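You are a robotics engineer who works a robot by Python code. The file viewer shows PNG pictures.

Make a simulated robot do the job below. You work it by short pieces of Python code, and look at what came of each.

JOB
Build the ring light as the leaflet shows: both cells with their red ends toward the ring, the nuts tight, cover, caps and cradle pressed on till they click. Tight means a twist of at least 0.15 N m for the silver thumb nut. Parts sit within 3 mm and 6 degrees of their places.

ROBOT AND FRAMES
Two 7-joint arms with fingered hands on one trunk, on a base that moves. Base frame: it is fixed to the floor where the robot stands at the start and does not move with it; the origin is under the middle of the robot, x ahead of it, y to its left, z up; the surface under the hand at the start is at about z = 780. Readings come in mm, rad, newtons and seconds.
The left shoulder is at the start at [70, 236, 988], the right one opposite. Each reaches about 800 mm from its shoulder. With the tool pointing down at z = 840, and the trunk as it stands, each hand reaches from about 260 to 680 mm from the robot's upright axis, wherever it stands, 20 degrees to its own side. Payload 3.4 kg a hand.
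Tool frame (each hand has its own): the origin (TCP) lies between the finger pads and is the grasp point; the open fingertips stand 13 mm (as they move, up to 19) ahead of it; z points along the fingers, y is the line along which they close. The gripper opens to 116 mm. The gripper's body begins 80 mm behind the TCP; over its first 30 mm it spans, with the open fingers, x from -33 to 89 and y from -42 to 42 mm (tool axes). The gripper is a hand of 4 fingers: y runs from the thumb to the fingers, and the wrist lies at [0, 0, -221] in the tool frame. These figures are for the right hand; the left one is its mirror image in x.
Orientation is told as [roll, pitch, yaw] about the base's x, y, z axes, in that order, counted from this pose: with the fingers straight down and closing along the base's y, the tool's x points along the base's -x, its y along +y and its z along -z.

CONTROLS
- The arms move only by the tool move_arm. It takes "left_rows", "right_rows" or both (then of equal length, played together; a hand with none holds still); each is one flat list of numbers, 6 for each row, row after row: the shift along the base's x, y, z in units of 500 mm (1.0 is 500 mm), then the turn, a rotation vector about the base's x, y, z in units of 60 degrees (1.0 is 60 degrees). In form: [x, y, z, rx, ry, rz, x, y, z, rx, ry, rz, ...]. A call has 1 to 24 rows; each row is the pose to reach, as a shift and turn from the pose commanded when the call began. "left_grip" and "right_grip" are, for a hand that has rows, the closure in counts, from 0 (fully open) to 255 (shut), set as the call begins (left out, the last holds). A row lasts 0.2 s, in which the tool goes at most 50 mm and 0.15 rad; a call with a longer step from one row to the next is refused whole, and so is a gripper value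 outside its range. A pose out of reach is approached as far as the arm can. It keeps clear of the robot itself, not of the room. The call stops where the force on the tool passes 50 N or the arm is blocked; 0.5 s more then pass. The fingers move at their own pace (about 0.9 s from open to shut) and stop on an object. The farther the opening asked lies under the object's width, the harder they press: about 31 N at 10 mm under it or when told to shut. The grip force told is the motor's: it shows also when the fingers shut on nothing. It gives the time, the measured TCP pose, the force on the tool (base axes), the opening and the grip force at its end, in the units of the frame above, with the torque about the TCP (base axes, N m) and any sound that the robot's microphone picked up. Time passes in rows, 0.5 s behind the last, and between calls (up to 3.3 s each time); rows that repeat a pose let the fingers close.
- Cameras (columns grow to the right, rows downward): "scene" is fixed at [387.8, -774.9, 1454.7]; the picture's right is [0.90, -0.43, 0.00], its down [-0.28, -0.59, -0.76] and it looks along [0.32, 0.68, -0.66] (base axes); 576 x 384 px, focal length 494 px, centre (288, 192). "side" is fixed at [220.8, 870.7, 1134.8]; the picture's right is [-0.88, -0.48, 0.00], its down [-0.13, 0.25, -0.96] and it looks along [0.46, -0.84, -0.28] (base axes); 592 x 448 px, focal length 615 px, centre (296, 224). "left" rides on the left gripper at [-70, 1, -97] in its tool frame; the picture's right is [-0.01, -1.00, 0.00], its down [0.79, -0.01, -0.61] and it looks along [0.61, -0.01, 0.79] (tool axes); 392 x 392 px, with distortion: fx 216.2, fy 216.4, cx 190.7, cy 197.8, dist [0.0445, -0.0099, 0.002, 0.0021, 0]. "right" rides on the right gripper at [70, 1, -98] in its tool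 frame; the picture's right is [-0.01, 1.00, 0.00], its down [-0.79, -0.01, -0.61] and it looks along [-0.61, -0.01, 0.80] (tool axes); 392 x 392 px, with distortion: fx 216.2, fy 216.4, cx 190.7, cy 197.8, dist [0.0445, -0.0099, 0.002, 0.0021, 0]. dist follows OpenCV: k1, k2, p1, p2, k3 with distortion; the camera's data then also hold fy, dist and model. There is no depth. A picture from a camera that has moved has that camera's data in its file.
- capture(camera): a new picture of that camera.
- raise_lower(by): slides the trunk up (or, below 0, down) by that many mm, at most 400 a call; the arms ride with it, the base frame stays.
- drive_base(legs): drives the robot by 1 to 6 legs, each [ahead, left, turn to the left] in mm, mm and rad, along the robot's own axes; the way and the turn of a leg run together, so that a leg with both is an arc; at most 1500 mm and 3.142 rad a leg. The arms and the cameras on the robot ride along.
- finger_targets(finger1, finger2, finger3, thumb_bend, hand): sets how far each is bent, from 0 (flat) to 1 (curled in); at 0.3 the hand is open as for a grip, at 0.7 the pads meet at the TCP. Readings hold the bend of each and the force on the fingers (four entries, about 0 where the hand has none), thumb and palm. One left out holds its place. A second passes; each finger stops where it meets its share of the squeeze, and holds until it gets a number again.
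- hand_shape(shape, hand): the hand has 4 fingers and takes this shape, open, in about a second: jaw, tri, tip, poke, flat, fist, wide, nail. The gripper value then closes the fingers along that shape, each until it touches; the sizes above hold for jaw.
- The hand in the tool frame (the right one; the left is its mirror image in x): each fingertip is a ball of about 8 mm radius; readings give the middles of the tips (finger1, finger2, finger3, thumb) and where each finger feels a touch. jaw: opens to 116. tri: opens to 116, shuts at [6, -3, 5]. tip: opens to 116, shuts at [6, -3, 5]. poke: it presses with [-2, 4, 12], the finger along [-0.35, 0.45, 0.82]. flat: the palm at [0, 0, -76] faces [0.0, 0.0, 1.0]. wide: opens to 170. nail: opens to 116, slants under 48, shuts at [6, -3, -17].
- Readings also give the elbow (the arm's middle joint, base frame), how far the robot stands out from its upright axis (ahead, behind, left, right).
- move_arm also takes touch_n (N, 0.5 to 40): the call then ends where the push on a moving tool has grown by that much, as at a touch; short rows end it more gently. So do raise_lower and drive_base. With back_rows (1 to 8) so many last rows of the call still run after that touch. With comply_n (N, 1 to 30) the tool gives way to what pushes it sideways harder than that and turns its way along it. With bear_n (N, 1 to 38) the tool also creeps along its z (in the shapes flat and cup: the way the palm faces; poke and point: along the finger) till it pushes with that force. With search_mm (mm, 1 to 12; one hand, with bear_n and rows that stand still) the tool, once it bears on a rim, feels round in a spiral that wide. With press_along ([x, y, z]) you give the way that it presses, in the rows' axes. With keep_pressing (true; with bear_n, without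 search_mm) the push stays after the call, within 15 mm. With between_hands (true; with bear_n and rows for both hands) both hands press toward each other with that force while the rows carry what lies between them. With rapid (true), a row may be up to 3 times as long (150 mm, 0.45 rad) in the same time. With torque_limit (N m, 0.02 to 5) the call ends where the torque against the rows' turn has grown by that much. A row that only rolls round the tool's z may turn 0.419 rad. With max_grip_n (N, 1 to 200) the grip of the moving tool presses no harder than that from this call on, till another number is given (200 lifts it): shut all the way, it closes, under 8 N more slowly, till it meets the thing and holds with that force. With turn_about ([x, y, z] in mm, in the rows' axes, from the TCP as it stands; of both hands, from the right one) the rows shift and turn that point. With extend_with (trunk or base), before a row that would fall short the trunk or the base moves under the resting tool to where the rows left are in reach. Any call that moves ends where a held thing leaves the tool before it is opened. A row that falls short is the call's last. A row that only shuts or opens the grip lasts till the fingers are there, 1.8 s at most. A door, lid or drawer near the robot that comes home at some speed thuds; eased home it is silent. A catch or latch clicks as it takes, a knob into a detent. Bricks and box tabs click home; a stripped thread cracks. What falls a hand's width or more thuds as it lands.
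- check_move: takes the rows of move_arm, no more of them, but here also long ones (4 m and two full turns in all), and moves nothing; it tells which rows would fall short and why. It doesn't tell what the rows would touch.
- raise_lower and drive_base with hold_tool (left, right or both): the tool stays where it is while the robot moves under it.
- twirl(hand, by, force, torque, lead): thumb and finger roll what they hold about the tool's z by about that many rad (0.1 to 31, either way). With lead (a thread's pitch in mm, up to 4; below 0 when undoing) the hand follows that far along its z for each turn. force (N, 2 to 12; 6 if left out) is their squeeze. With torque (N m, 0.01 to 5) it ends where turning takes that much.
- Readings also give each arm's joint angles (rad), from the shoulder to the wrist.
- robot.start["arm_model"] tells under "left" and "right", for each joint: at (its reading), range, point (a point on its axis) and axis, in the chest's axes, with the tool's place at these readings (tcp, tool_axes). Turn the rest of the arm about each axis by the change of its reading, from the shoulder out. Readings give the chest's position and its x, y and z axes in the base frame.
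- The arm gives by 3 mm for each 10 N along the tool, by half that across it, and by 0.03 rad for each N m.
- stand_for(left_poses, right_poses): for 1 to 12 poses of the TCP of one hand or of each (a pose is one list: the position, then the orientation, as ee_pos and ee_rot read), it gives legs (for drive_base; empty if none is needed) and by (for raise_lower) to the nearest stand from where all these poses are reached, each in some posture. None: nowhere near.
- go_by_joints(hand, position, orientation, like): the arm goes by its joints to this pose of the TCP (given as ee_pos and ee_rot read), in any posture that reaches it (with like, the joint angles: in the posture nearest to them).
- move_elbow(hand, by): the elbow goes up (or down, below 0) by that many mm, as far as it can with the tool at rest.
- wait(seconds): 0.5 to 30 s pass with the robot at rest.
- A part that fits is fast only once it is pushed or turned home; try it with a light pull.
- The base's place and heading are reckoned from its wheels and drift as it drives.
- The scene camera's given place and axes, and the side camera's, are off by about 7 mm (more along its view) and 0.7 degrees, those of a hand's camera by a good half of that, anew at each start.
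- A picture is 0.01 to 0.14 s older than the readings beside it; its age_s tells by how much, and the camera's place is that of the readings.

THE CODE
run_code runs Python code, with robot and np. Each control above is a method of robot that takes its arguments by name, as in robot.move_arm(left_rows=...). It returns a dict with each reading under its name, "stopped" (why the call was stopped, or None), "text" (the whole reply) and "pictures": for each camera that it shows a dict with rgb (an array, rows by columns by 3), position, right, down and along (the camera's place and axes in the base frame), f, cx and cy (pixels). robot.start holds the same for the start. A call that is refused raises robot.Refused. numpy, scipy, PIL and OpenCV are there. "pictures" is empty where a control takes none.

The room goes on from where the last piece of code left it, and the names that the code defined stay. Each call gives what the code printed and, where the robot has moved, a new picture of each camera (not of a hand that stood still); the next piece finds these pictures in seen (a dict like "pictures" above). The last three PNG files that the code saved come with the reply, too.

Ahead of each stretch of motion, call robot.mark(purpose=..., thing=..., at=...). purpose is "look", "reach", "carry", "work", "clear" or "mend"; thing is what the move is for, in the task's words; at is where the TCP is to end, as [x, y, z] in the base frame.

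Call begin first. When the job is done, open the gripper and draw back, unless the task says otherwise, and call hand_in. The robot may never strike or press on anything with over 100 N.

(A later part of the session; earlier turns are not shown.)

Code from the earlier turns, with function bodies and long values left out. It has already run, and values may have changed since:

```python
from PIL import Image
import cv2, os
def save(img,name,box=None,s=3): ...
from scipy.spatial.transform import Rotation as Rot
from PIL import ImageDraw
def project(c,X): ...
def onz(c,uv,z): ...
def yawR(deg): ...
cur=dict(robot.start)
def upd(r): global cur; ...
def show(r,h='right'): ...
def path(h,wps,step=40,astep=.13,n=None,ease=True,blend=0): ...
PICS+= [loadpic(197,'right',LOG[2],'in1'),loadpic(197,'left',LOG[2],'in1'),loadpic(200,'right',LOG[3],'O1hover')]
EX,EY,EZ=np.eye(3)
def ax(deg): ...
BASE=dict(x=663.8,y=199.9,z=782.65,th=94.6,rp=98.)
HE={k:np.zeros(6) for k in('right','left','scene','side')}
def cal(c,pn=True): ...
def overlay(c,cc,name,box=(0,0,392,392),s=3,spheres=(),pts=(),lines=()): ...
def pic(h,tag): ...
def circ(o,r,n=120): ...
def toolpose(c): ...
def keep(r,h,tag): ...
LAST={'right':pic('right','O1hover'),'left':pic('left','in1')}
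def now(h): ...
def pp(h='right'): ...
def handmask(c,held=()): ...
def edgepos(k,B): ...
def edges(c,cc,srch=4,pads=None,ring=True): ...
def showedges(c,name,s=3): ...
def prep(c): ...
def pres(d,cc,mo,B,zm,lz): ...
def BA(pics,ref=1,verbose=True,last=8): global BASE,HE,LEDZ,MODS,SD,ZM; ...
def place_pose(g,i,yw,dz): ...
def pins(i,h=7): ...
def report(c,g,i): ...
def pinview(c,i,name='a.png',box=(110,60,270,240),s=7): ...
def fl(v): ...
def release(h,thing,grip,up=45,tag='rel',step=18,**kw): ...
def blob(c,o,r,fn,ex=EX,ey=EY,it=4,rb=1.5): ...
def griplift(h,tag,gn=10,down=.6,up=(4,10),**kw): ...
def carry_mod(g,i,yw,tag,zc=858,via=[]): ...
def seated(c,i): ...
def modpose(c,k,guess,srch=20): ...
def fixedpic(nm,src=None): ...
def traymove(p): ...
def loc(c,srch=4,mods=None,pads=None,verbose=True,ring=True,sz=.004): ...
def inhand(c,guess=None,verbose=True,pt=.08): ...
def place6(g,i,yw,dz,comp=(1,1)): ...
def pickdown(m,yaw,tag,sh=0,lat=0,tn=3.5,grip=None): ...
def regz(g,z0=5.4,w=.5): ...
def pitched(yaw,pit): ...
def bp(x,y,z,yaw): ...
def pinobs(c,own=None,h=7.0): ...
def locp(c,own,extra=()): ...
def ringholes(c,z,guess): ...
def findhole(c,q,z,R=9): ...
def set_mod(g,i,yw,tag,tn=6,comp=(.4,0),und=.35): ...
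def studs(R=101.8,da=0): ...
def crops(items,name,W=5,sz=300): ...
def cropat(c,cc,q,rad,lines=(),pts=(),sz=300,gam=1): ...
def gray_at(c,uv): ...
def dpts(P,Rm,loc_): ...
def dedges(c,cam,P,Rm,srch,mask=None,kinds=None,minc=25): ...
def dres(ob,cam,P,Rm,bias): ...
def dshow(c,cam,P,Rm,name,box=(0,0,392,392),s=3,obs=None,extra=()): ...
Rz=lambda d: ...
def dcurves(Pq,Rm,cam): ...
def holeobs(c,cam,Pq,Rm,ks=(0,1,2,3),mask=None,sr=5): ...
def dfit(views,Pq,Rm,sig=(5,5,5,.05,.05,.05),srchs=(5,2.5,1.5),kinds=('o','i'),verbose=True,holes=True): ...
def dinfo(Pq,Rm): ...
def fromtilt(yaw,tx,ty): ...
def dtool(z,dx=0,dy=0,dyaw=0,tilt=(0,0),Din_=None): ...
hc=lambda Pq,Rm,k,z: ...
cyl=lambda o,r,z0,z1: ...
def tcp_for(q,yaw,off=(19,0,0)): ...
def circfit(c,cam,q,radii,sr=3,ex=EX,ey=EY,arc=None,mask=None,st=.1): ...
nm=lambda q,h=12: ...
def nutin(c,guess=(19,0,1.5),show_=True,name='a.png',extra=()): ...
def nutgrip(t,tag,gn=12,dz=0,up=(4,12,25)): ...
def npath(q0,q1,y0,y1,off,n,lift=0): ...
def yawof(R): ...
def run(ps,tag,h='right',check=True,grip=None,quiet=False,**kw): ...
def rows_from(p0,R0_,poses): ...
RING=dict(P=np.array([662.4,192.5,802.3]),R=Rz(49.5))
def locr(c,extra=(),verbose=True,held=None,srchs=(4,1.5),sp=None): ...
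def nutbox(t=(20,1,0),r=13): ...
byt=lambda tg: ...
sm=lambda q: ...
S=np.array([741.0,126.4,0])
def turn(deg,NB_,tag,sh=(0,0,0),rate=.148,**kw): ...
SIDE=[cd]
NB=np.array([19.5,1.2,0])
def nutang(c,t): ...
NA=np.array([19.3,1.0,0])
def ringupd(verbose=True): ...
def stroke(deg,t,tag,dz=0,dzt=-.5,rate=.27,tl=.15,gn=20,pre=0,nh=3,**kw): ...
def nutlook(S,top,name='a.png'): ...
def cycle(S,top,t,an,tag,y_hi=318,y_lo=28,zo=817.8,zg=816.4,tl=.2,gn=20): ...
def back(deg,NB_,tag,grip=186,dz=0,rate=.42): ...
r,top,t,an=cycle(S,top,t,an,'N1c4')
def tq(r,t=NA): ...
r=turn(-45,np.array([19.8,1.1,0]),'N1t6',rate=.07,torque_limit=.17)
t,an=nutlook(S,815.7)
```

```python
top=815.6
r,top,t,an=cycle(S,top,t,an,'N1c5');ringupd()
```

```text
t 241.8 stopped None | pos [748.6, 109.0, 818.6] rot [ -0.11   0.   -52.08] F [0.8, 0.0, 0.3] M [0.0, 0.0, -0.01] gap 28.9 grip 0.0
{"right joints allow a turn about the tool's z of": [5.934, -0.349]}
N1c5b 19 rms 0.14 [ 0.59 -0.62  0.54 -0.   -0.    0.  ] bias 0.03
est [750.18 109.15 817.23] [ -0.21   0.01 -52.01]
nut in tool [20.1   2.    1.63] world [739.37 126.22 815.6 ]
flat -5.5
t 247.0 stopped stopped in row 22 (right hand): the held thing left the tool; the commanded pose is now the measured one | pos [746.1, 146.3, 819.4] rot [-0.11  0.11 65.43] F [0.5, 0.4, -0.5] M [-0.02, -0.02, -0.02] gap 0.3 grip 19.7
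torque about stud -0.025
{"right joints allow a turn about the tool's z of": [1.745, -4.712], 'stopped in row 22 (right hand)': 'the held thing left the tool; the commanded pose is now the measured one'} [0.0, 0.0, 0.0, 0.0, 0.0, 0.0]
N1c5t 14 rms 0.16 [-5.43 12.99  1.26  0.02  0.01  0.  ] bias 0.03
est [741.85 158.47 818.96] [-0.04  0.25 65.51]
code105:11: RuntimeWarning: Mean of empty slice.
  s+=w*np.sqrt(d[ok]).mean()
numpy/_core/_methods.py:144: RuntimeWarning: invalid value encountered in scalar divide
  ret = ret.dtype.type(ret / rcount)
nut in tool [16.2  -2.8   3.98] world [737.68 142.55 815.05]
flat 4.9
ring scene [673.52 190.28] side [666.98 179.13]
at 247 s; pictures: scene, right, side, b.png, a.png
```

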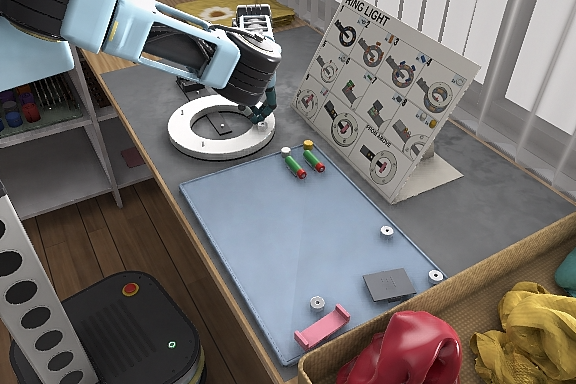

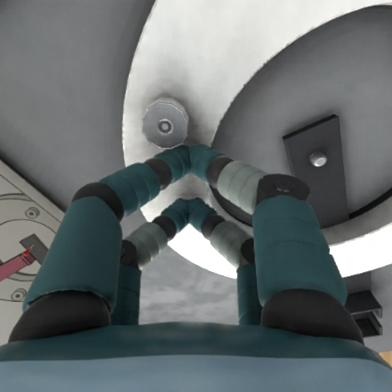

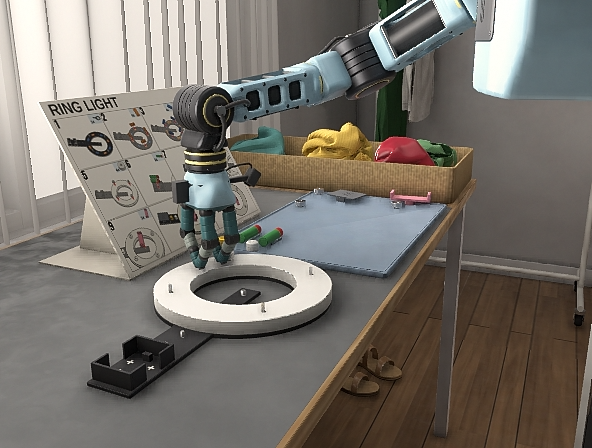

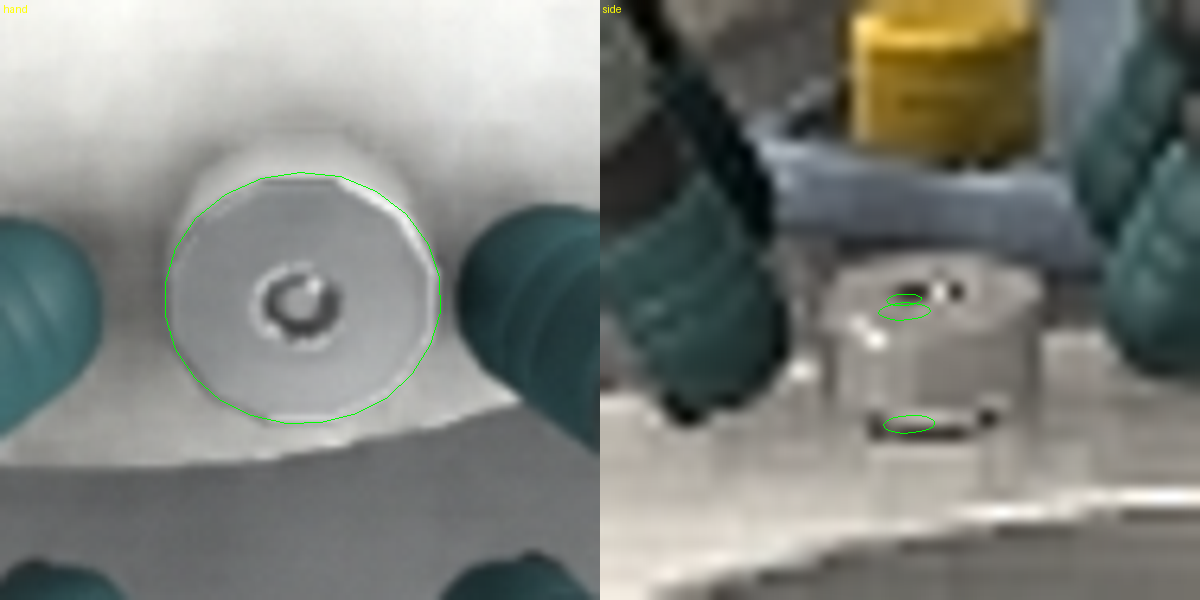

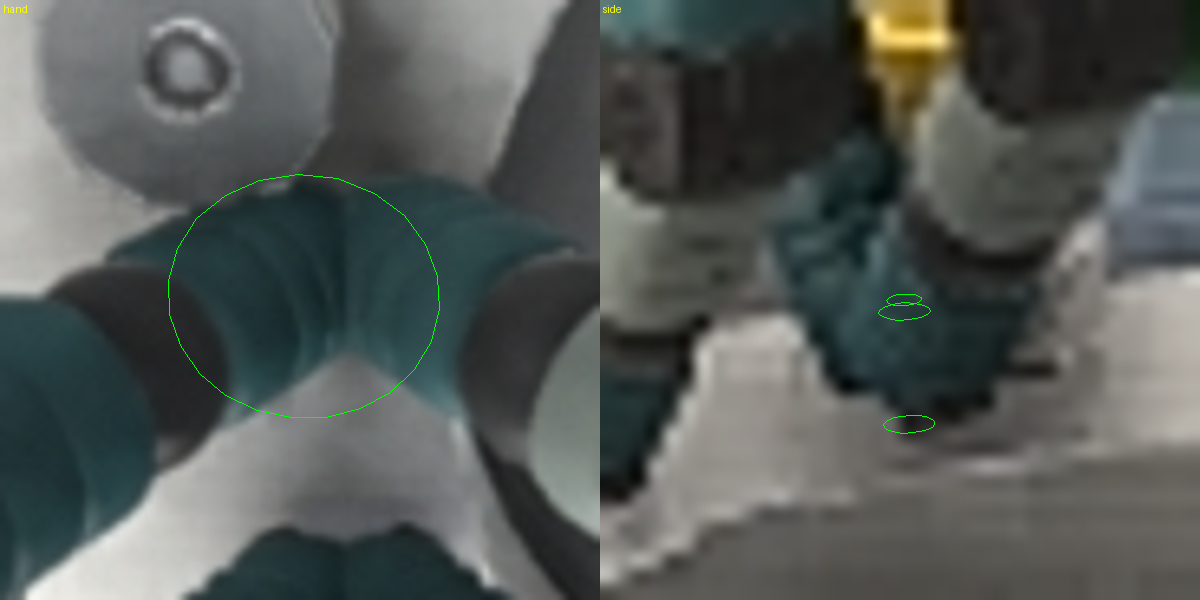

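```python
print(r['text'])
cs=fixedpic('scene');cd=fixedpic('side')
P1=np.array([668,180,802.3])
for cx in(cs,cd):
    a2,b2,ob=dfit([(cx,cal(cx),None)],P1,RING['R'],sig=(15,15,.3,.001,.001,.05),srchs=(6,4,3,1.5),holes=False,verbose=True);print(a2)
    dshow(cx,cal(cx),a2,b2,'b.png' if cx is cs else 'c.png',box=(150,60,290,170) if cx is cs else (70,230,350,410),s=8 if cx is cs else 4.5,obs=ob[0])
```

```text
t: 247.0
left_ee_pos: [656.2, 527.7, 1201.6]
left_ee_rot: [-0.003, 0.0, 0.264]
left_contact_force: [0.2, 1.0, 0.0]
left_moment: [-0.03, 0.0, -0.01]
left_finger_gap: 115.9
left_gripper_force: 0.1
left_shape: jaw
left_bend: [0.3, 0.3, 0.3, 0.3]
left_finger forces: [0.0, 0.0, 0.0, 0.0, 0.0, 0.1]
left_fingertips: [[-18.8, 65.3, 5.4], [19.1, 65.8, 4.9], [19.1, -65.8, 4.8], [-19.1, -65.8, 5.2]]
left_joint angles: [2.105, 0.911, -1.726, 1.454, -1.272, 1.871, -1.0]
left_elbow: [369.4, 586.7, 1327.5]
right_ee_pos: [746.1, 146.3, 819.4]
right_ee_rot: [-0.002, 0.002, 1.142]
right_contact_force: [0.5, 0.4, -0.5]
right_moment: [-0.02, -0.02, -0.02]
right_finger_gap: 0.3
right_gripper_force: 19.7
right_shape: tip
right_bend: [0.71, 0.71, 0.72, 0.7]
right_finger forces: [0.0, 0.0, 0.0, 0.0, 0.0, 0.0]
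right_fingertips: [[18.3, 6.7, 4.5], [-19.0, 4.0, 4.9], [-18.6, -3.6, 5.0], [19.2, -4.3, 4.4]]
right_joint angles: [0.99, 0.407, -1.358, 1.389, -2.091, 1.445, 1.644]
right_elbow: [617.3, -128.2, 1093.9]
right joints allow a turn about the tool's z of: [1.745, -4.712]
trunk travel left (down, up): [-740.0, 200.0]
robot x, y, heading: [250.3, 104.2, 0.256]
stands out: [593.0, 263.0, 502.0, 389.0]
chest position: [255.8, 109.0, 1231.7]
chest axes: [[0.9674, 0.2533, -0.0028], [-0.2533, 0.9674, -0.0006], [0.0025, 0.0013, 1.0]]
stopped in row 22 (right hand): the held thing left the tool; the commanded pose is now the measured one
{'i': (8, 0.02, 0.2), 'o': (46, 0.07, 0.39)} bias -0.31 []
holes []
sd [0.41 0.87 0.3  0.06 0.06 2.86]
[669.25 181.2  802.28]
{'i': (68, 0.03, 0.26), 'o': (82, -0.01, 0.21)} bias 0.12 []
holes []
sd [0.38 0.53 0.3  0.04 0.05 2.86]
[667.21 178.8  802.49]
at 247 s; pictures: b.png, c.png
```

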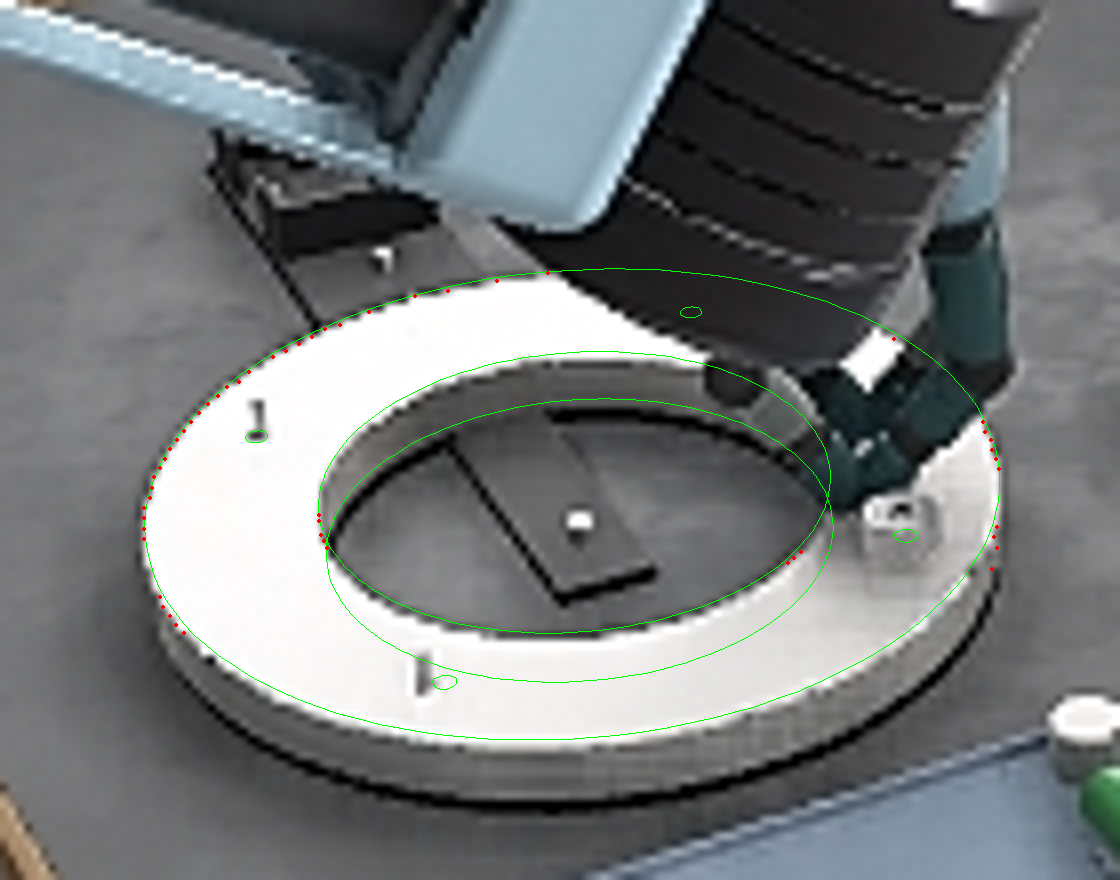

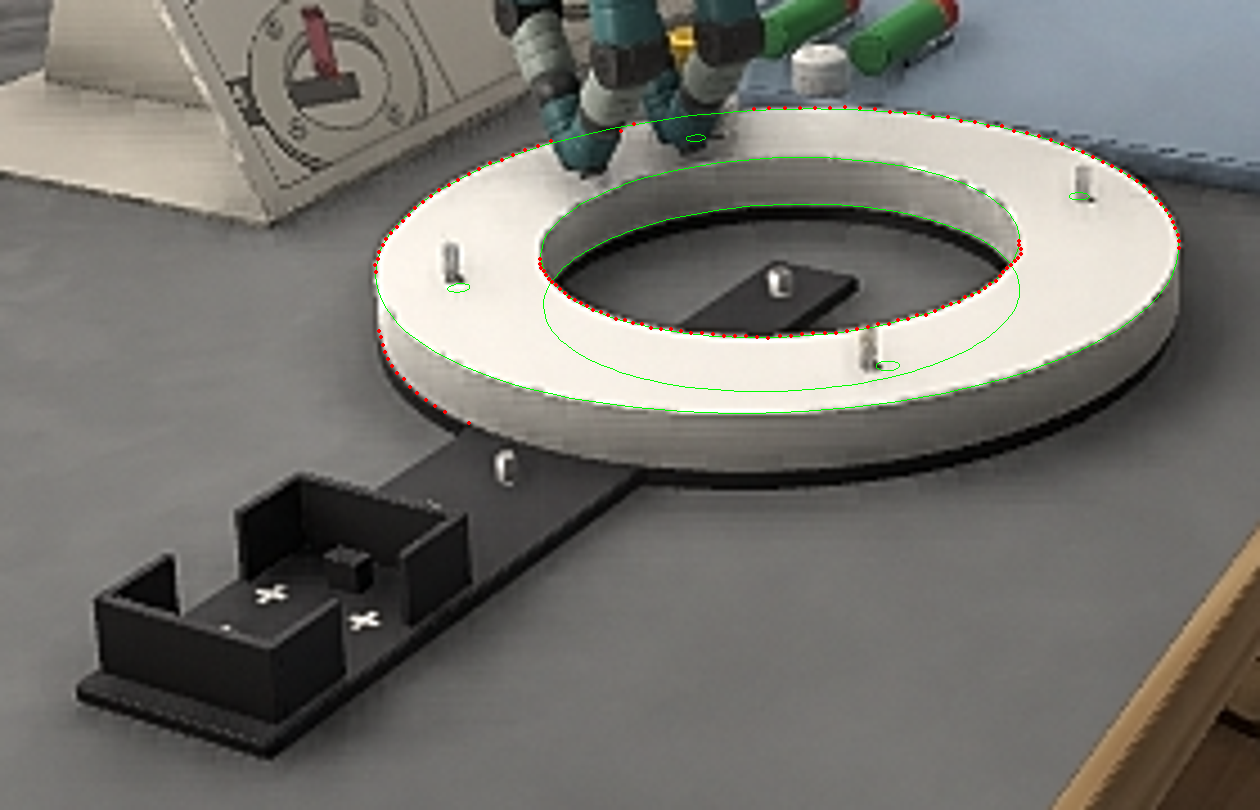

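```python
B0=dict(BASE)
def bw(B,a,b,z=0):
    e1,e2=ax(B['th']);return np.array([B['x'],B['y'],B['z']])+np.multiply.outer(np.asarray(a,float),e1)+np.multiply.outer(np.asarray(b,float),e2)+np.multiply.outer(np.asarray(z,float),EZ)
def tob(B,q):
    e1,e2=ax(B['th']);d=np.array(q)-[B['x'],B['y'],B['z']];return np.array([d@e1,d@e2,d[2]])
def bortho(c,cam,B,z,ar,br,s,name,grid=10,gam=.6):
    A=np.arange(ar[0],ar[1],1/s)+.5/s;Bb=np.arange(br[1],br[0],-1/s)-.5/s;AA,BB=np.meshgrid(A,Bb)
    uv=project(cam,bw(B,AA,BB,np.full_like(AA,z))).astype(np.float32);im=cv2.remap((255*(np.asarray(c['rgb'])/255.)**gam).astype(np.uint8),uv[...,0],uv[...,1],cv2.INTER_CUBIC)
    I=Image.fromarray(im);d=ImageDraw.Draw(I)
    for a in np.arange(np.ceil(ar[0]/grid)*grid,ar[1],grid):
        d.text(((a-ar[0])*s-8,2),str(int(a)),fill=(255,255,0))
        for b in np.arange(np.ceil(br[0]/grid)*grid,br[1],grid):
            u,v=(a-ar[0])*s,(br[1]-b)*s;d.point([(u,v),(u+1,v),(u-1,v),(u,v+1),(u,v-1)],fill=(255,0,255))
    for b in np.arange(np.ceil(br[0]/grid)*grid,br[1],grid):d.text((2,(br[1]-b)*s-5),str(int(b)),fill=(255,255,0))
    if name:I.save(name)
    return I
print(ax(90))
sd0=pic('side','fixed');cam0=cal(sd0)
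save((255*(sd0['rgb']/255.)**.6).astype(np.uint8),'a.png',(80,320,220,420),9)
for i,c2 in enumerate(PICS):
    if c2['hand'] in('left','right') and i<79:
        cc=cal(c2);q=bw(B0,235,0,10);uv=project(cc,q);d=q-cc['position']
        if d@cc['along']>50 and 20<uv[0]<370 and 20<uv[1]<310 and np.linalg.norm(d)<420 and not handmask(c2)[int(uv[1]),int(uv[0])]:print(i,c2['tag'],c2['hand'],int(np.linalg.norm(d)),uv.round())
```

```text
(array([0., 1., 0.]), array([-1.,  0.,  0.]))
28 O2rel right 328 [194. 296.]
78 B1rel right 331 [182. 293.]
at 247 s; pictures: a.png
```

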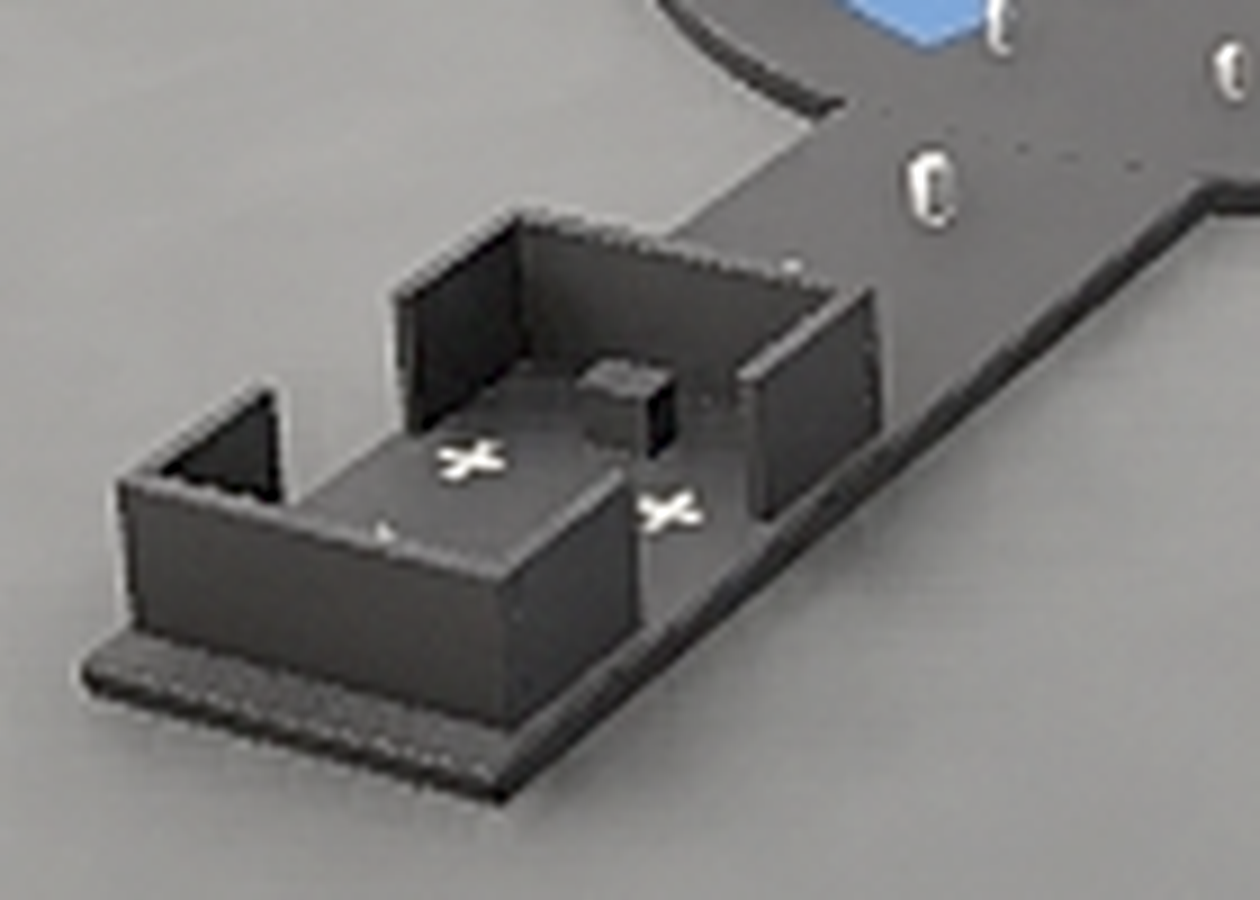

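```python
px=lambda X,Y:np.array([80+X/9-.5,320+Y/9-.5])
oz=lambda cam,uv,z:np.array(onz(cam,uv,z)).reshape(-1)[:3]
for nm_,XY in dict(plL=(82,672),plR=(503,785),bL=(133,628),bR=(508,728),w1=(640,622),w2=(762,520),bE=(882,430),plusL=(470,458),plusR=(668,510),post1=(932,212),blk=(648,457),blk2=(677,432),inL=(525,360),w3=(413,432)).items():
    print(nm_,tob(B0,oz(cam0,px(*XY),B0['z'])))
for h in(19,20,21):
    print(h,[tob(B0,oz(cam0,px(*XY),B0['z']+h))[:2].round(1).tolist() for XY in[(120,485),(503,580),(622,470),(750,378),(872,290),(517,212),(395,297),(268,390)]])
```

```text
plL [277.85 -26.6    0.  ]
plR [277.45  31.71  -0.  ]
bL [268.23 -27.6    0.  ]
bR [268.06  25.2    0.  ]
w1 [244.1   25.53   0.  ]
w2 [219.69  25.31   0.  ]
bE [196.15  26.51   0.  ]
plusL [221.64 -15.98   0.  ]
plusR [222.21  13.59   0.  ]
post1 [145.29   0.25   0.  ]
blk [212.88   3.88   0.  ]
blk2 [206.5    3.54   0.  ]
inL [199.2  -24.85   0.  ]
w3 [219.3  -26.39   0.  ]
19 [[268.7, -26.8], [268.1, 26.3], [243.3, 24.1], [219.8, 25.1], [195.9, 26.2], [196.4, -26.5], [220.3, -26.4], [244.6, -25.6]]
20 [[270.0, -25.5], [269.4, 27.4], [244.7, 25.2], [221.3, 26.3], [197.5, 27.3], [197.9, -25.2], [221.8, -25.1], [246.0, -24.3]]
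21 [[271.3, -24.2], [270.7, 28.5], [246.1, 26.3], [222.8, 27.4], [199.0, 28.4], [199.5, -23.9], [223.3, -23.8], [247.4, -23.1]]
at 247 s; pictures: none, as the robot has not moved
```

```python
def wblob(c,cam,q,r=8,z=None):
    g_=np.asarray(c['rgb']).astype(np.float32).mean(2);u=project(cam,np.array(q,float));rp=r*cam['f']/np.linalg.norm(q-cam['position'])
    Y,X=np.mgrid[:g_.shape[0],:g_.shape[1]]
    for it in range(3):
        m=np.hypot(X-u[0],(Y-u[1])*1.4)<rp*(1.5 if it==0 else 1);bg=np.median(g_[m]);w=np.clip(g_-bg-15,0,None)*m
        if w.sum()<50:return None
        u=np.array([(w*X).sum(),(w*Y).sum()])/w.sum()
    return oz(cam,u,q[2])
PLUS=[tob(B0,wblob(sd0,cam0,bw(B0,222,b,0))) for b in(-15,14)];print(PLUS)
def basefix(guess=None,verbose=True):
    """base pose from the side camera: ring edges and the plus marks"""
    B=dict(BASE if guess is None else guess);cd=fixedpic('side');cam=cal(cd)
    a2,b2,ob=dfit([(cd,cam,None)],np.array([B['x']-.8,B['y'],802.4]),Rz(B['th']-45),sig=(10,10,.1,.001,.001,.05),srchs=(4,3,1.5),holes=False,verbose=False)
    B['x'],B['y']=a2[0]+.3,a2[1]-.2;ds=[]
    for q in PLUS:
        w=wblob(cd,cam,bw(B,q[0],q[1],0))
        if w is not None:
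            t_=tob(B,w)
            if abs(np.hypot(*t_[:2])-np.hypot(*q[:2]))<4:ds.append(np.degrees(np.arctan2(t_[1],t_[0])-np.arctan2(q[1],q[0])))
    if ds:B['th']+=float(np.mean(ds))
    if verbose:print('base %.2f %.2f th %.2f'%(B['x'],B['y'],B['th']),np.round(ds,2))
    return B
def setbase(B):
    BASE.update(x=B['x'],y=B['y'],th=B['th']);RING['P'][:2]=[B['x']-.3,B['y']];RING['R']=Rz(B['th']-45)
B=dict(BASE);B.update(x=667.5,y=178.8,th=91.);B=basefix(B);B=basefix(B);setbase(B)
c=LAST['right'];c['held']=[];locr(c);pp();p,R=now('right')
S=studs(101.9)[2];o,s_=circfit(c,cal(c),np.r_[S[:2],815.],[(11.35,1),(3,.6)],sr=5,mask=handmask(c));print(S,o,R.T@(o-p))
cropat(c,cal(c),o,25,[circ(o,11.35,24)]+sm(S),sz=700).save('a.png')
print(np.array(HE['left']),now('left') if 'left' in LAST else None,LAST['left']['tag'])
```

```text
[array([222.13, -15.57,   0.  ]), array([222.4 ,  13.85,   0.  ])]
base 667.54 178.53 th 91.36 [0.35 0.37]
base 667.54 178.55 th 91.36 [-0.01  0.01]
N1c5t 53 rms 0.22 [ 0.13  0.74  0.85  0.01 -0.01 -0.  ] bias 0.03
est [747.45 146.2  818.56] [-0.06  0.24 65.5 ]
[741.28 108.22 784.89] [742.48 109.02 815.  ] [ 35.89 -10.89   3.72]
[ 6.32 -5.19 -2.92 -0.01  0.   -0.  ] (array([ 657.36,  529.19, 1199.45]), array([[-0.96, -0.26,  0.  ],
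       [-0.26,  0.96, -0.  ],
       [ 0.  , -0.  , -1.  ]])) up80
at 247 s; pictures: a.png
```

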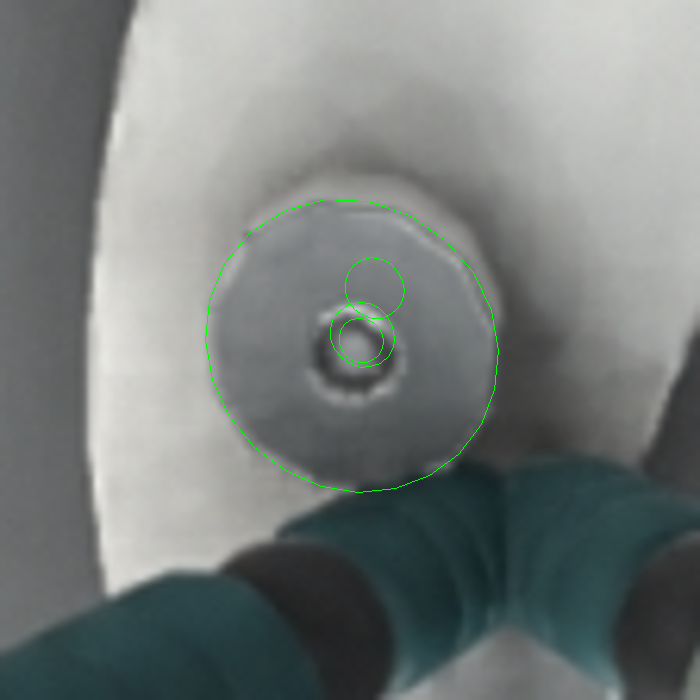

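```python
S=np.array([742.3,109.,0]);t=R.T@(o-p);an=nutang(c,t)[0];y=yawof(R);print(an,y)
YG=y+an+30
boxc=bw(BASE,232.2,0,0);YL=BASE['th']
robot.mark(purpose='mend',thing='base, to hold it for the thumb nuts',at=fl(boxc*[1,1,0]+EZ*850))
pl,Rl=now('left')
psl=path('left',[(boxc*[1,1,0]+EZ*900+[0,10,0],YL),(boxc*[1,1,0]+EZ*848,YL)],step=40,blend=1)
n=len(psl);print(n)
tr=tcp_for(S+EZ*836,YG,NA)
psr=path('right',[(p+EZ*16,None),(tr,YG)],n=min(n,7),step=8,astep=.13);psr+=[psr[-1]]*(n-len(psr))
a_=dict(left_rows=rows_from(pl,Rl,psl),right_rows=rows_from(p,R,psr))
print(robot.check_move(**a_)['text'])
```

```text
-5.020665803158228 65.50467977058943
13
every row is in reach
left fingertips at the last pose, as now bent (base frame): [[594.0, 427.0, 845.0], [595.0, 389.0, 845.0], [727.0, 392.0, 845.0], [726.0, 430.0, 845.0]]
right fingertips at the last pose, as now bent (base frame): [[738.0, 109.0, 833.0], [738.0, 147.0, 832.0], [745.0, 147.0, 833.0], [746.0, 110.0, 834.0]]
at 247 s; pictures: scene, side
```

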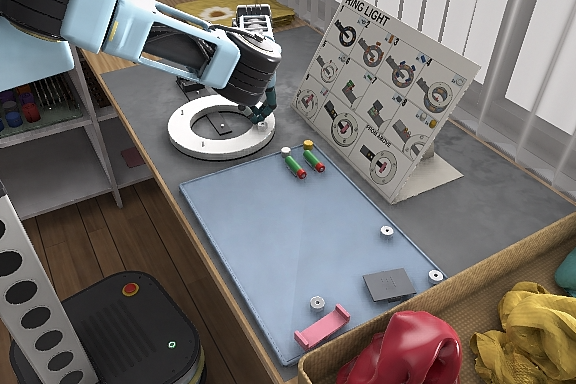

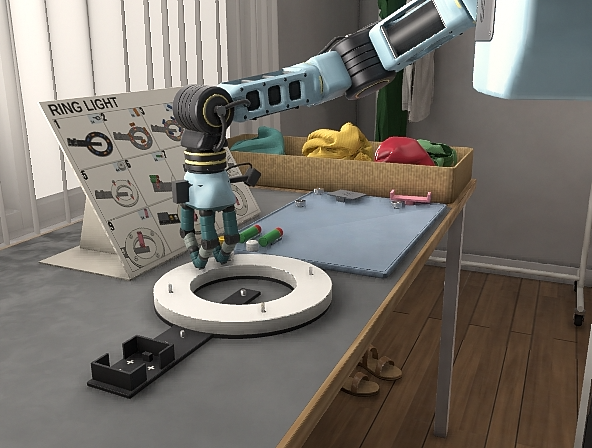

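```python
r=upd(robot.move_arm(**a_,left_grip=105));keep(r,'right','N1up');keep(r,'left','Lhover');show(r,'right');show(r,'left')
def boxlines(B):
    L=[]
    for z in(0,19):
        L+=[bw(B,[220,196,196,220],[26.3,26.3,-26.3,-26.3],[z]*4),bw(B,[244,268.3,268.3,244],[26.3,26.3,-26.3,-26.3],[z]*4)]
    L+=[bw(B,[125,277.7,277.7,125],[29.5,29.5,-29.5,-29.5],[0]*4)]
    return [np.vstack([np.linspace(l[i],l[i+1],6) for i in range(len(l)-1)]) for l in L]
cl=LAST['left'];cg=dict(rgb=(255*(cl['rgb']/255.)**.6).astype(np.uint8));overlay(cg,cal(cl),'a.png',(90,30,290,290),5,lines=boxlines(BASE))
```

```text
t 250.5 stopped None | pos [742.4, 128.5, 837.1] rot [ 0.11 -0.34 90.18] F [0.4, -0.9, -0.3] M [0.01, -0.02, 0.04] gap 0.3 grip 20.8
t 250.5 stopped None | pos [659.6, 408.2, 851.2] rot [ 0.34 -0.17 91.1 ] F [0.3, 0.4, -0.9] M [0.0, 0.0, 0.0] gap 68.5 grip 0.1
at 250 s; pictures: scene, right, left, side, a.png
```

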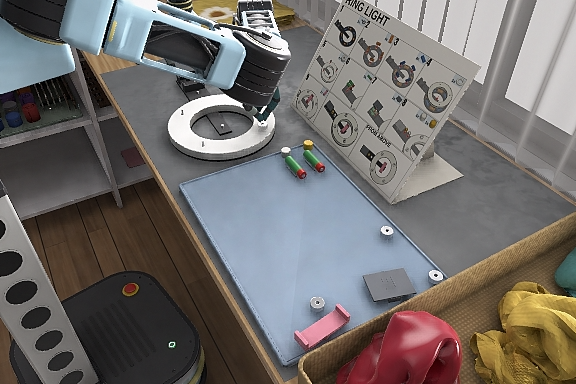

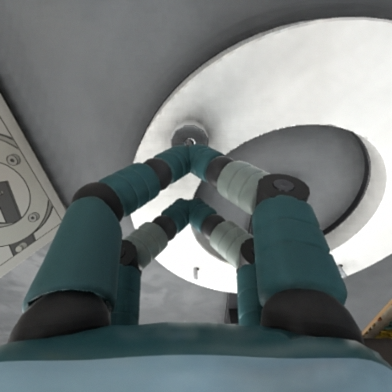

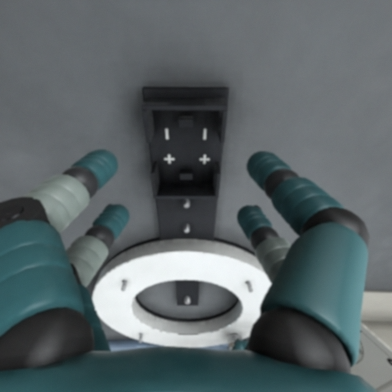

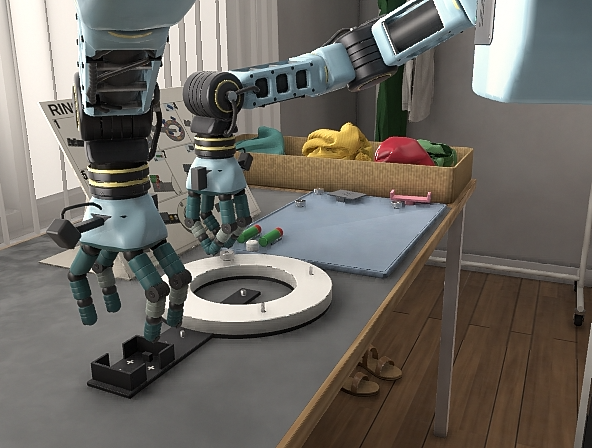

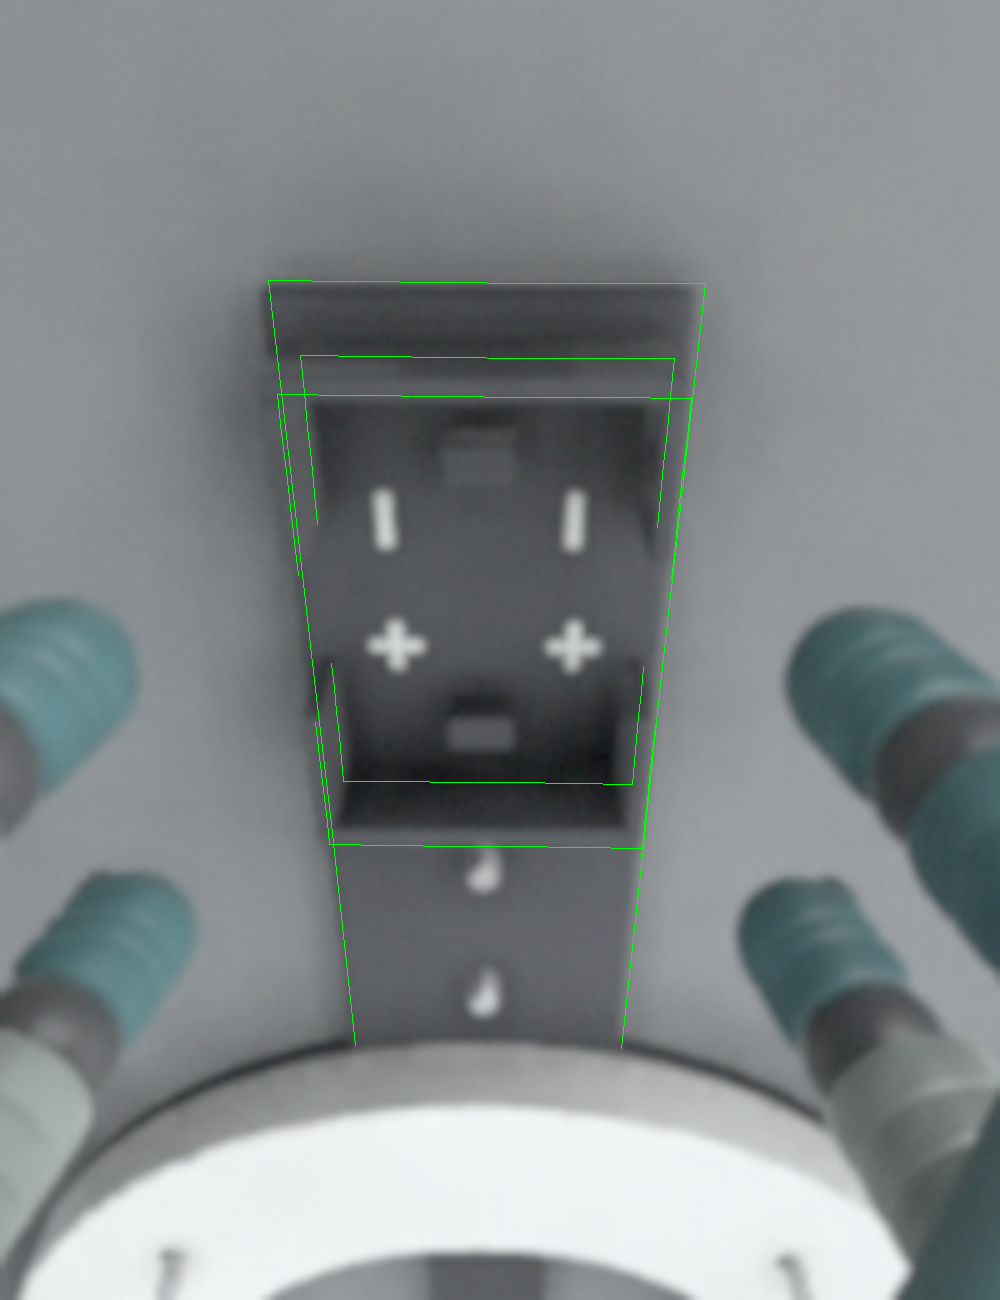

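```python
c=LAST['right'];c['held']=[];locr(c);p,R=now('right');pl,Rl=now('left');print(p,pl)
tl_=boxc*[1,1,0]+EZ*802.5+[-.5,0,0];tr=tcp_for(S+EZ*818,YG,NA)
robot.mark(purpose='reach',thing='base, to hold it for the thumb nuts',at=fl(tl_))
psl=path('left',[(tl_+EZ*25,YL),(tl_,YL)],n=6,step=10)+[(tl_,yawR(YL))];psr=[(p,R)]+path('right',[(tr+EZ*10,YG),(tr,YG)],n=5,step=5)+[(tr,yawR(YG))]
r=upd(robot.move_arm(left_rows=rows_from(pl,Rl,psl),right_rows=rows_from(p,R,psr),right_grip=186));keep(r,'right','N1re');keep(r,'left','Ldown');show(r,'right');show(r,'left');print(r.get('left_touch'),r.get('right_touch'))
if r['stopped'] is None and not r.get('left_touch'):
    r=upd(robot.move_arm(left_rows=[0.]*18,left_grip=255,max_grip_n=20));keep(r,'left','Lgrip');keep(r,'right','N1re2');show(r,'left');print(r.get('left_touch'),r['left_fingertips'],r['left_finger forces'])
c=LAST['right'];c['held']=[nutbox()];locr(c);pp();t,an=nutlook(S,815.2)
```

```text
N1up 72 rms 0.22 [-1.42  0.55 -0.09 -0.06  0.    0.  ] bias -0.10
[743.09 129.08 836.19] [659.75 410.96 851.09]
t 252.0 stopped None | pos [742.9, 126.7, 818.3] rot [ 0.11 -0.34 90.18] F [-0.8, 1.3, 0.0] M [-0.04, -0.04, 0.0] gap 31.0 grip 0.0
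t 252.0 stopped None | pos [660.8, 408.2, 801.0] rot [-0.23  0.29 91.39] F [1.0, -0.6, -0.5] M [-0.01, 0.0, -0.01] gap 68.5 grip 0.1
None None
t 253.4 stopped None | pos [660.8, 408.3, 800.5] rot [-0.23  0.29 91.39] F [1.2, -0.8, -0.8] M [0.0, 0.0, -0.01] gap 48.3 grip 20.0
[[-18.7, 28.0, 4.0], [19.6, 27.0, 4.4], [19.1, -26.8, 4.7], [-19.2, -26.4, 3.8]] [[-18.5, 33.0, 4.9], [19.7, 31.7, 5.2], [19.4, -30.6, 5.0], [-18.5, -30.6, 4.3]] [17.5, 17.5, 17.3, 0.1, 18.1, 0.1]
N1re2 80 rms 0.21 [-1.01  0.24  0.1  -0.02 -0.02  0.  ] bias 0.05
est [743.04 127.53 817.51] [-0.02 -0.17 90.24]
nut in tool [18.2   0.8   2.31] world [742.31 109.34 815.14]
flat 0.6
at 253 s; pictures: scene, right, left, side, a.png
```

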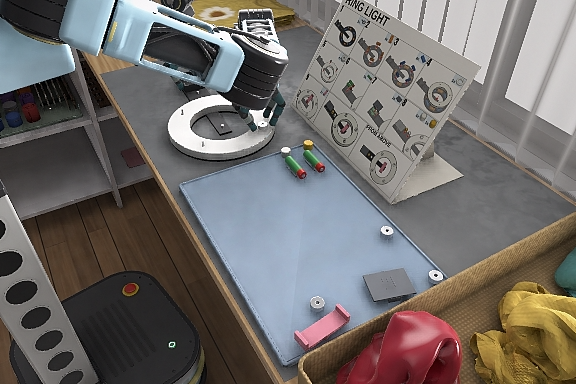

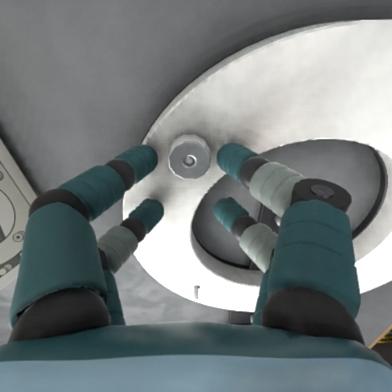

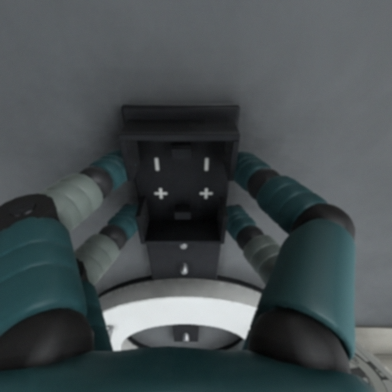

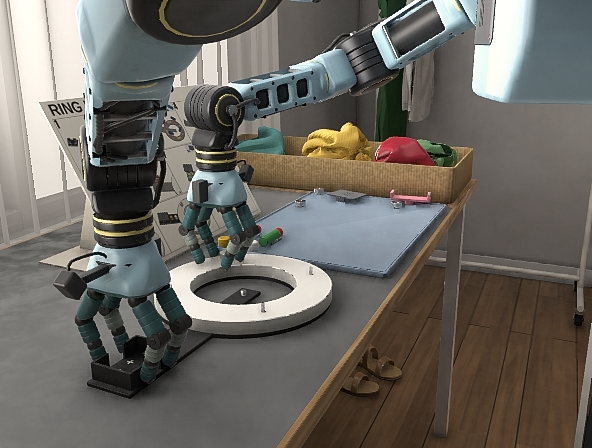

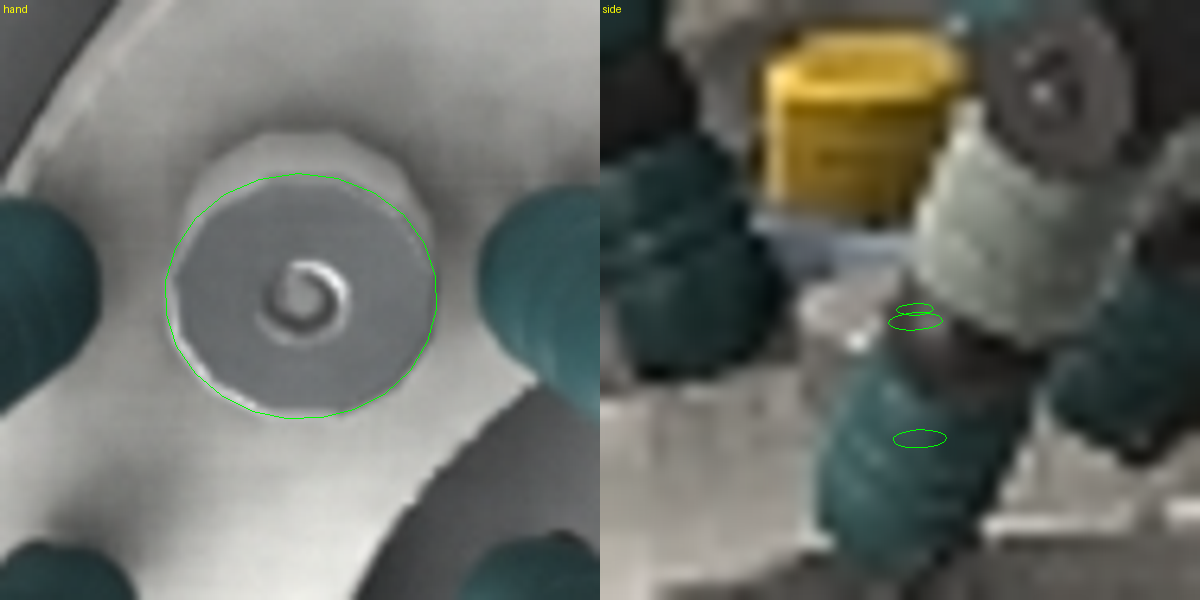

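```python
p,R=now('right')
robot.mark(purpose='work',thing='silver thumb nut',at=fl(tcp_for(S+EZ*816,60,NA)))
r=stroke(-40,t,'N1tight',dz=816.0-p[2],dzt=0,rate=.06,tl=.22,gn=28,nh=4);show(r,'left')
t,an=nutlook(S,815.2)
```

```text
t 255.8 stopped stopped in row 10 (right hand): the torque grew by the amount asked; the commanded pose is now the measured one | pos [744.3, 129.2, 817.7] rot [ 0.4   0.06 79.58] F [-1.5, 2.5, 1.2] M [0.01, 0.0, 0.16] gap 12.7 grip 12.6
torque about stud 0.199
{'left_touch': [[-19.7, 27.6, 4.2], [18.5, 27.6, 3.9], [18.6, -26.8, 4.6], [-18.7, -26.3, 3.9]], 'right_touch': [[19.9, 11.1, 3.6], [-15.2, 12.6, 11.4], None, [19.1, -12.4, 6.0]], "right joints allow a turn about the tool's z of": [1.92, -4.363], 'stopped in row 10 (right hand)': 'the torque grew by the amount asked; the commanded pose is now the measured one'} [5.7, 12.6, 0.0, 0.1, 14.8, 0.0]
N1tight 61 rms 0.13 [-0.41  1.6   0.19 -0.01 -0.   -0.  ] bias 0.03
est [746.02 130.26 816.58] [ 0.41  0.25 79.66]
t 255.8 stopped stopped in row 10 (right hand): the torque grew by the amount asked; the commanded pose is now the measured one | pos [660.7, 408.3, 800.5] rot [-0.23  0.29 91.39] F [1.1, -1.5, 0.9] M [-0.04, 0.03, 0.01] gap 44.3 grip 20.2
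nut in tool [22.3   0.3   1.38] world [741.71 108.38 815.3 ]
flat 8.8
at 256 s; pictures: scene, right, left, side, a.png
```

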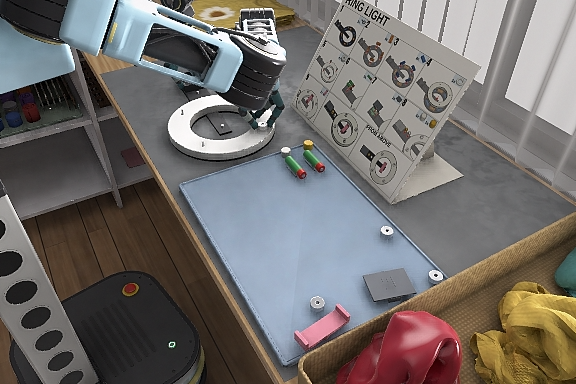

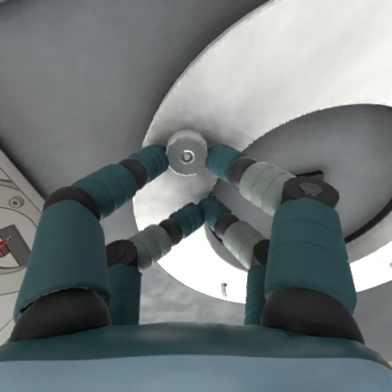

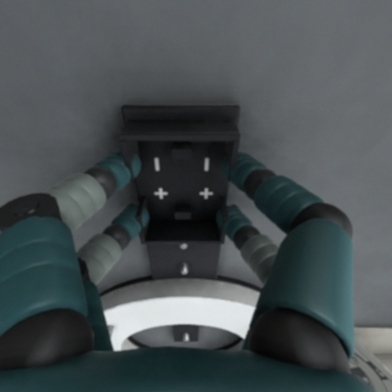

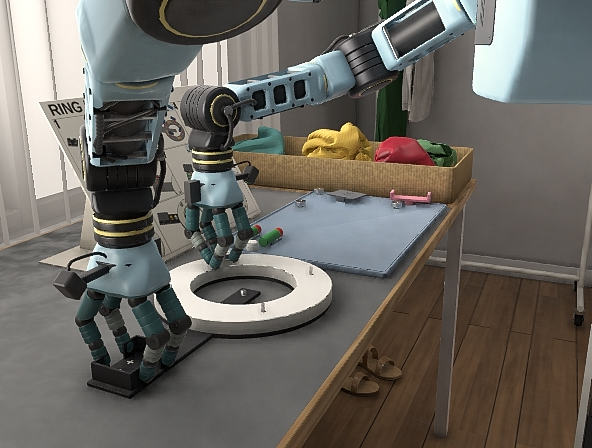

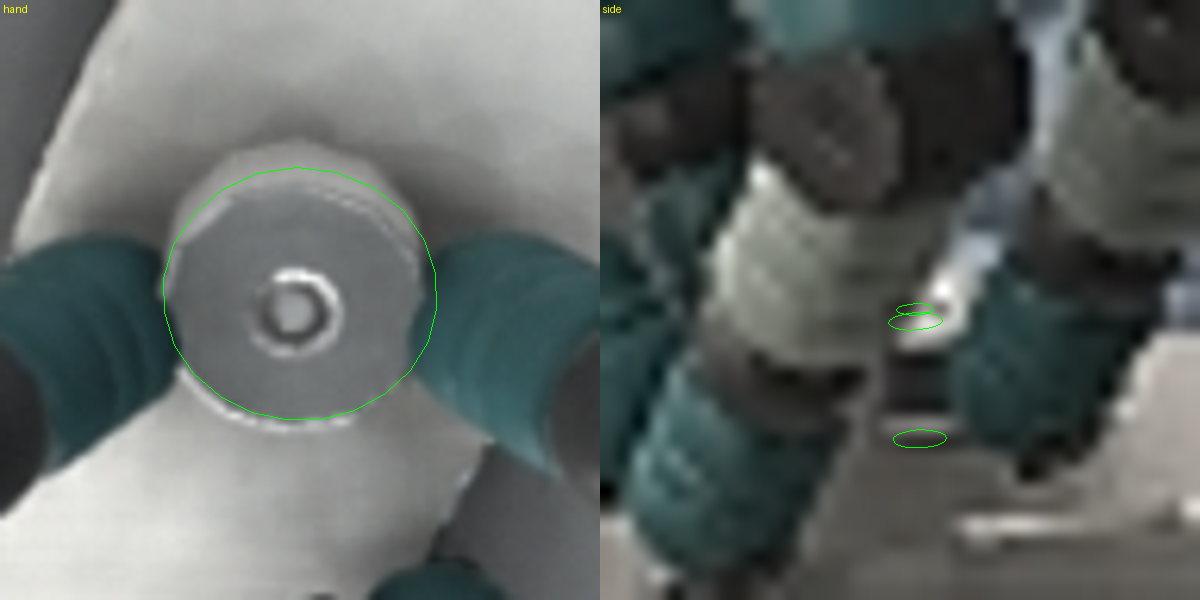

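```python
K=np.array([19.2,.8,4.2])
PR=lambda y,a=5:yawR(y)@Rot.from_euler('y',-a,degrees=True).as_matrix()
def kpose(q,y,a=5,K_=None):
    R=PR(y,a);return np.array(q,float)-R@(K if K_ is None else K_),R
def kpos():
    p,R=now('right');return p+R@K
def nutpos(top,guess=None,c=None,sr=3):
    c=LAST['right'] if c is None else c;q=np.r_[(kpos() if guess is None else guess)[:2],top]
    return circfit(c,cal(c),q,[(11.3,1),(3.1,.8)],sr=sr,mask=handmask(c),st=.125)[0]
def nutview(Q,name='a.png',side=True):
    c=LAST['right'];it=[(cropat(c,cal(c),Q,22,[circ(Q,11.35,24)],sz=600),'hand')]
    if side:
        cd=fixedpic('side');it.append((cropat(cd,cal(cd),Q,25,sm(Q),sz=600),'side'))
    crops(it,name,len(it),600)
def yaw_now():
    R=now('right')[1];return np.degrees(np.arctan2(-R[0,1],R[1,1]))
Q=np.array([742.2,109.2,815.2]);y=yaw_now();print(y,kpos())
p,R=now('right')
robot.mark(purpose='mend',thing='silver thumb nut',at=fl(kpose(np.r_[Q[:2],813.8],y+10)[0]))
k0=kpos();ps=[(p,R),kpose(np.r_[(k0[:2]+Q[:2])/2,813.5],y+3,2),kpose(np.r_[Q[:2],813.8],y+10,5),kpose(np.r_[Q[:2],813.8],y+10,5)]
r=run(ps,'N1lean',grip=188);c=LAST['right'];c['held']=[nutbox()];locr(c);pp();Q=nutpos(815.2);print(Q,kpos());nutview(Q)
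```

```text
79.66037464422668 [741.75 111.51 812.47]
t 257.6 stopped None | pos [743.1, 126.1, 821.0] rot [ 0.06 -5.33 88.87] F [-0.6, 1.4, 0.0] M [0.0, 0.0, 0.0] gap 31.5 grip 0.0
{'left_touch': [[-19.6, 28.0, 4.3], [19.2, 27.2, 4.1], [18.7, -26.6, 3.6], [-19.0, -25.7, 4.2]], "right joints allow a turn about the tool's z of": [2.269, -4.189]}
N1lean 73 rms 0.21 [-1.03  0.98  1.32 -0.13  0.    0.  ] bias -0.04
est [743.22 126.74 819.76] [-0.06 -5.16 89.01]
[742.35 109.26 815.2 ] [742.1  108.01 813.85]
at 258 s; pictures: scene, right, side, a.png
```

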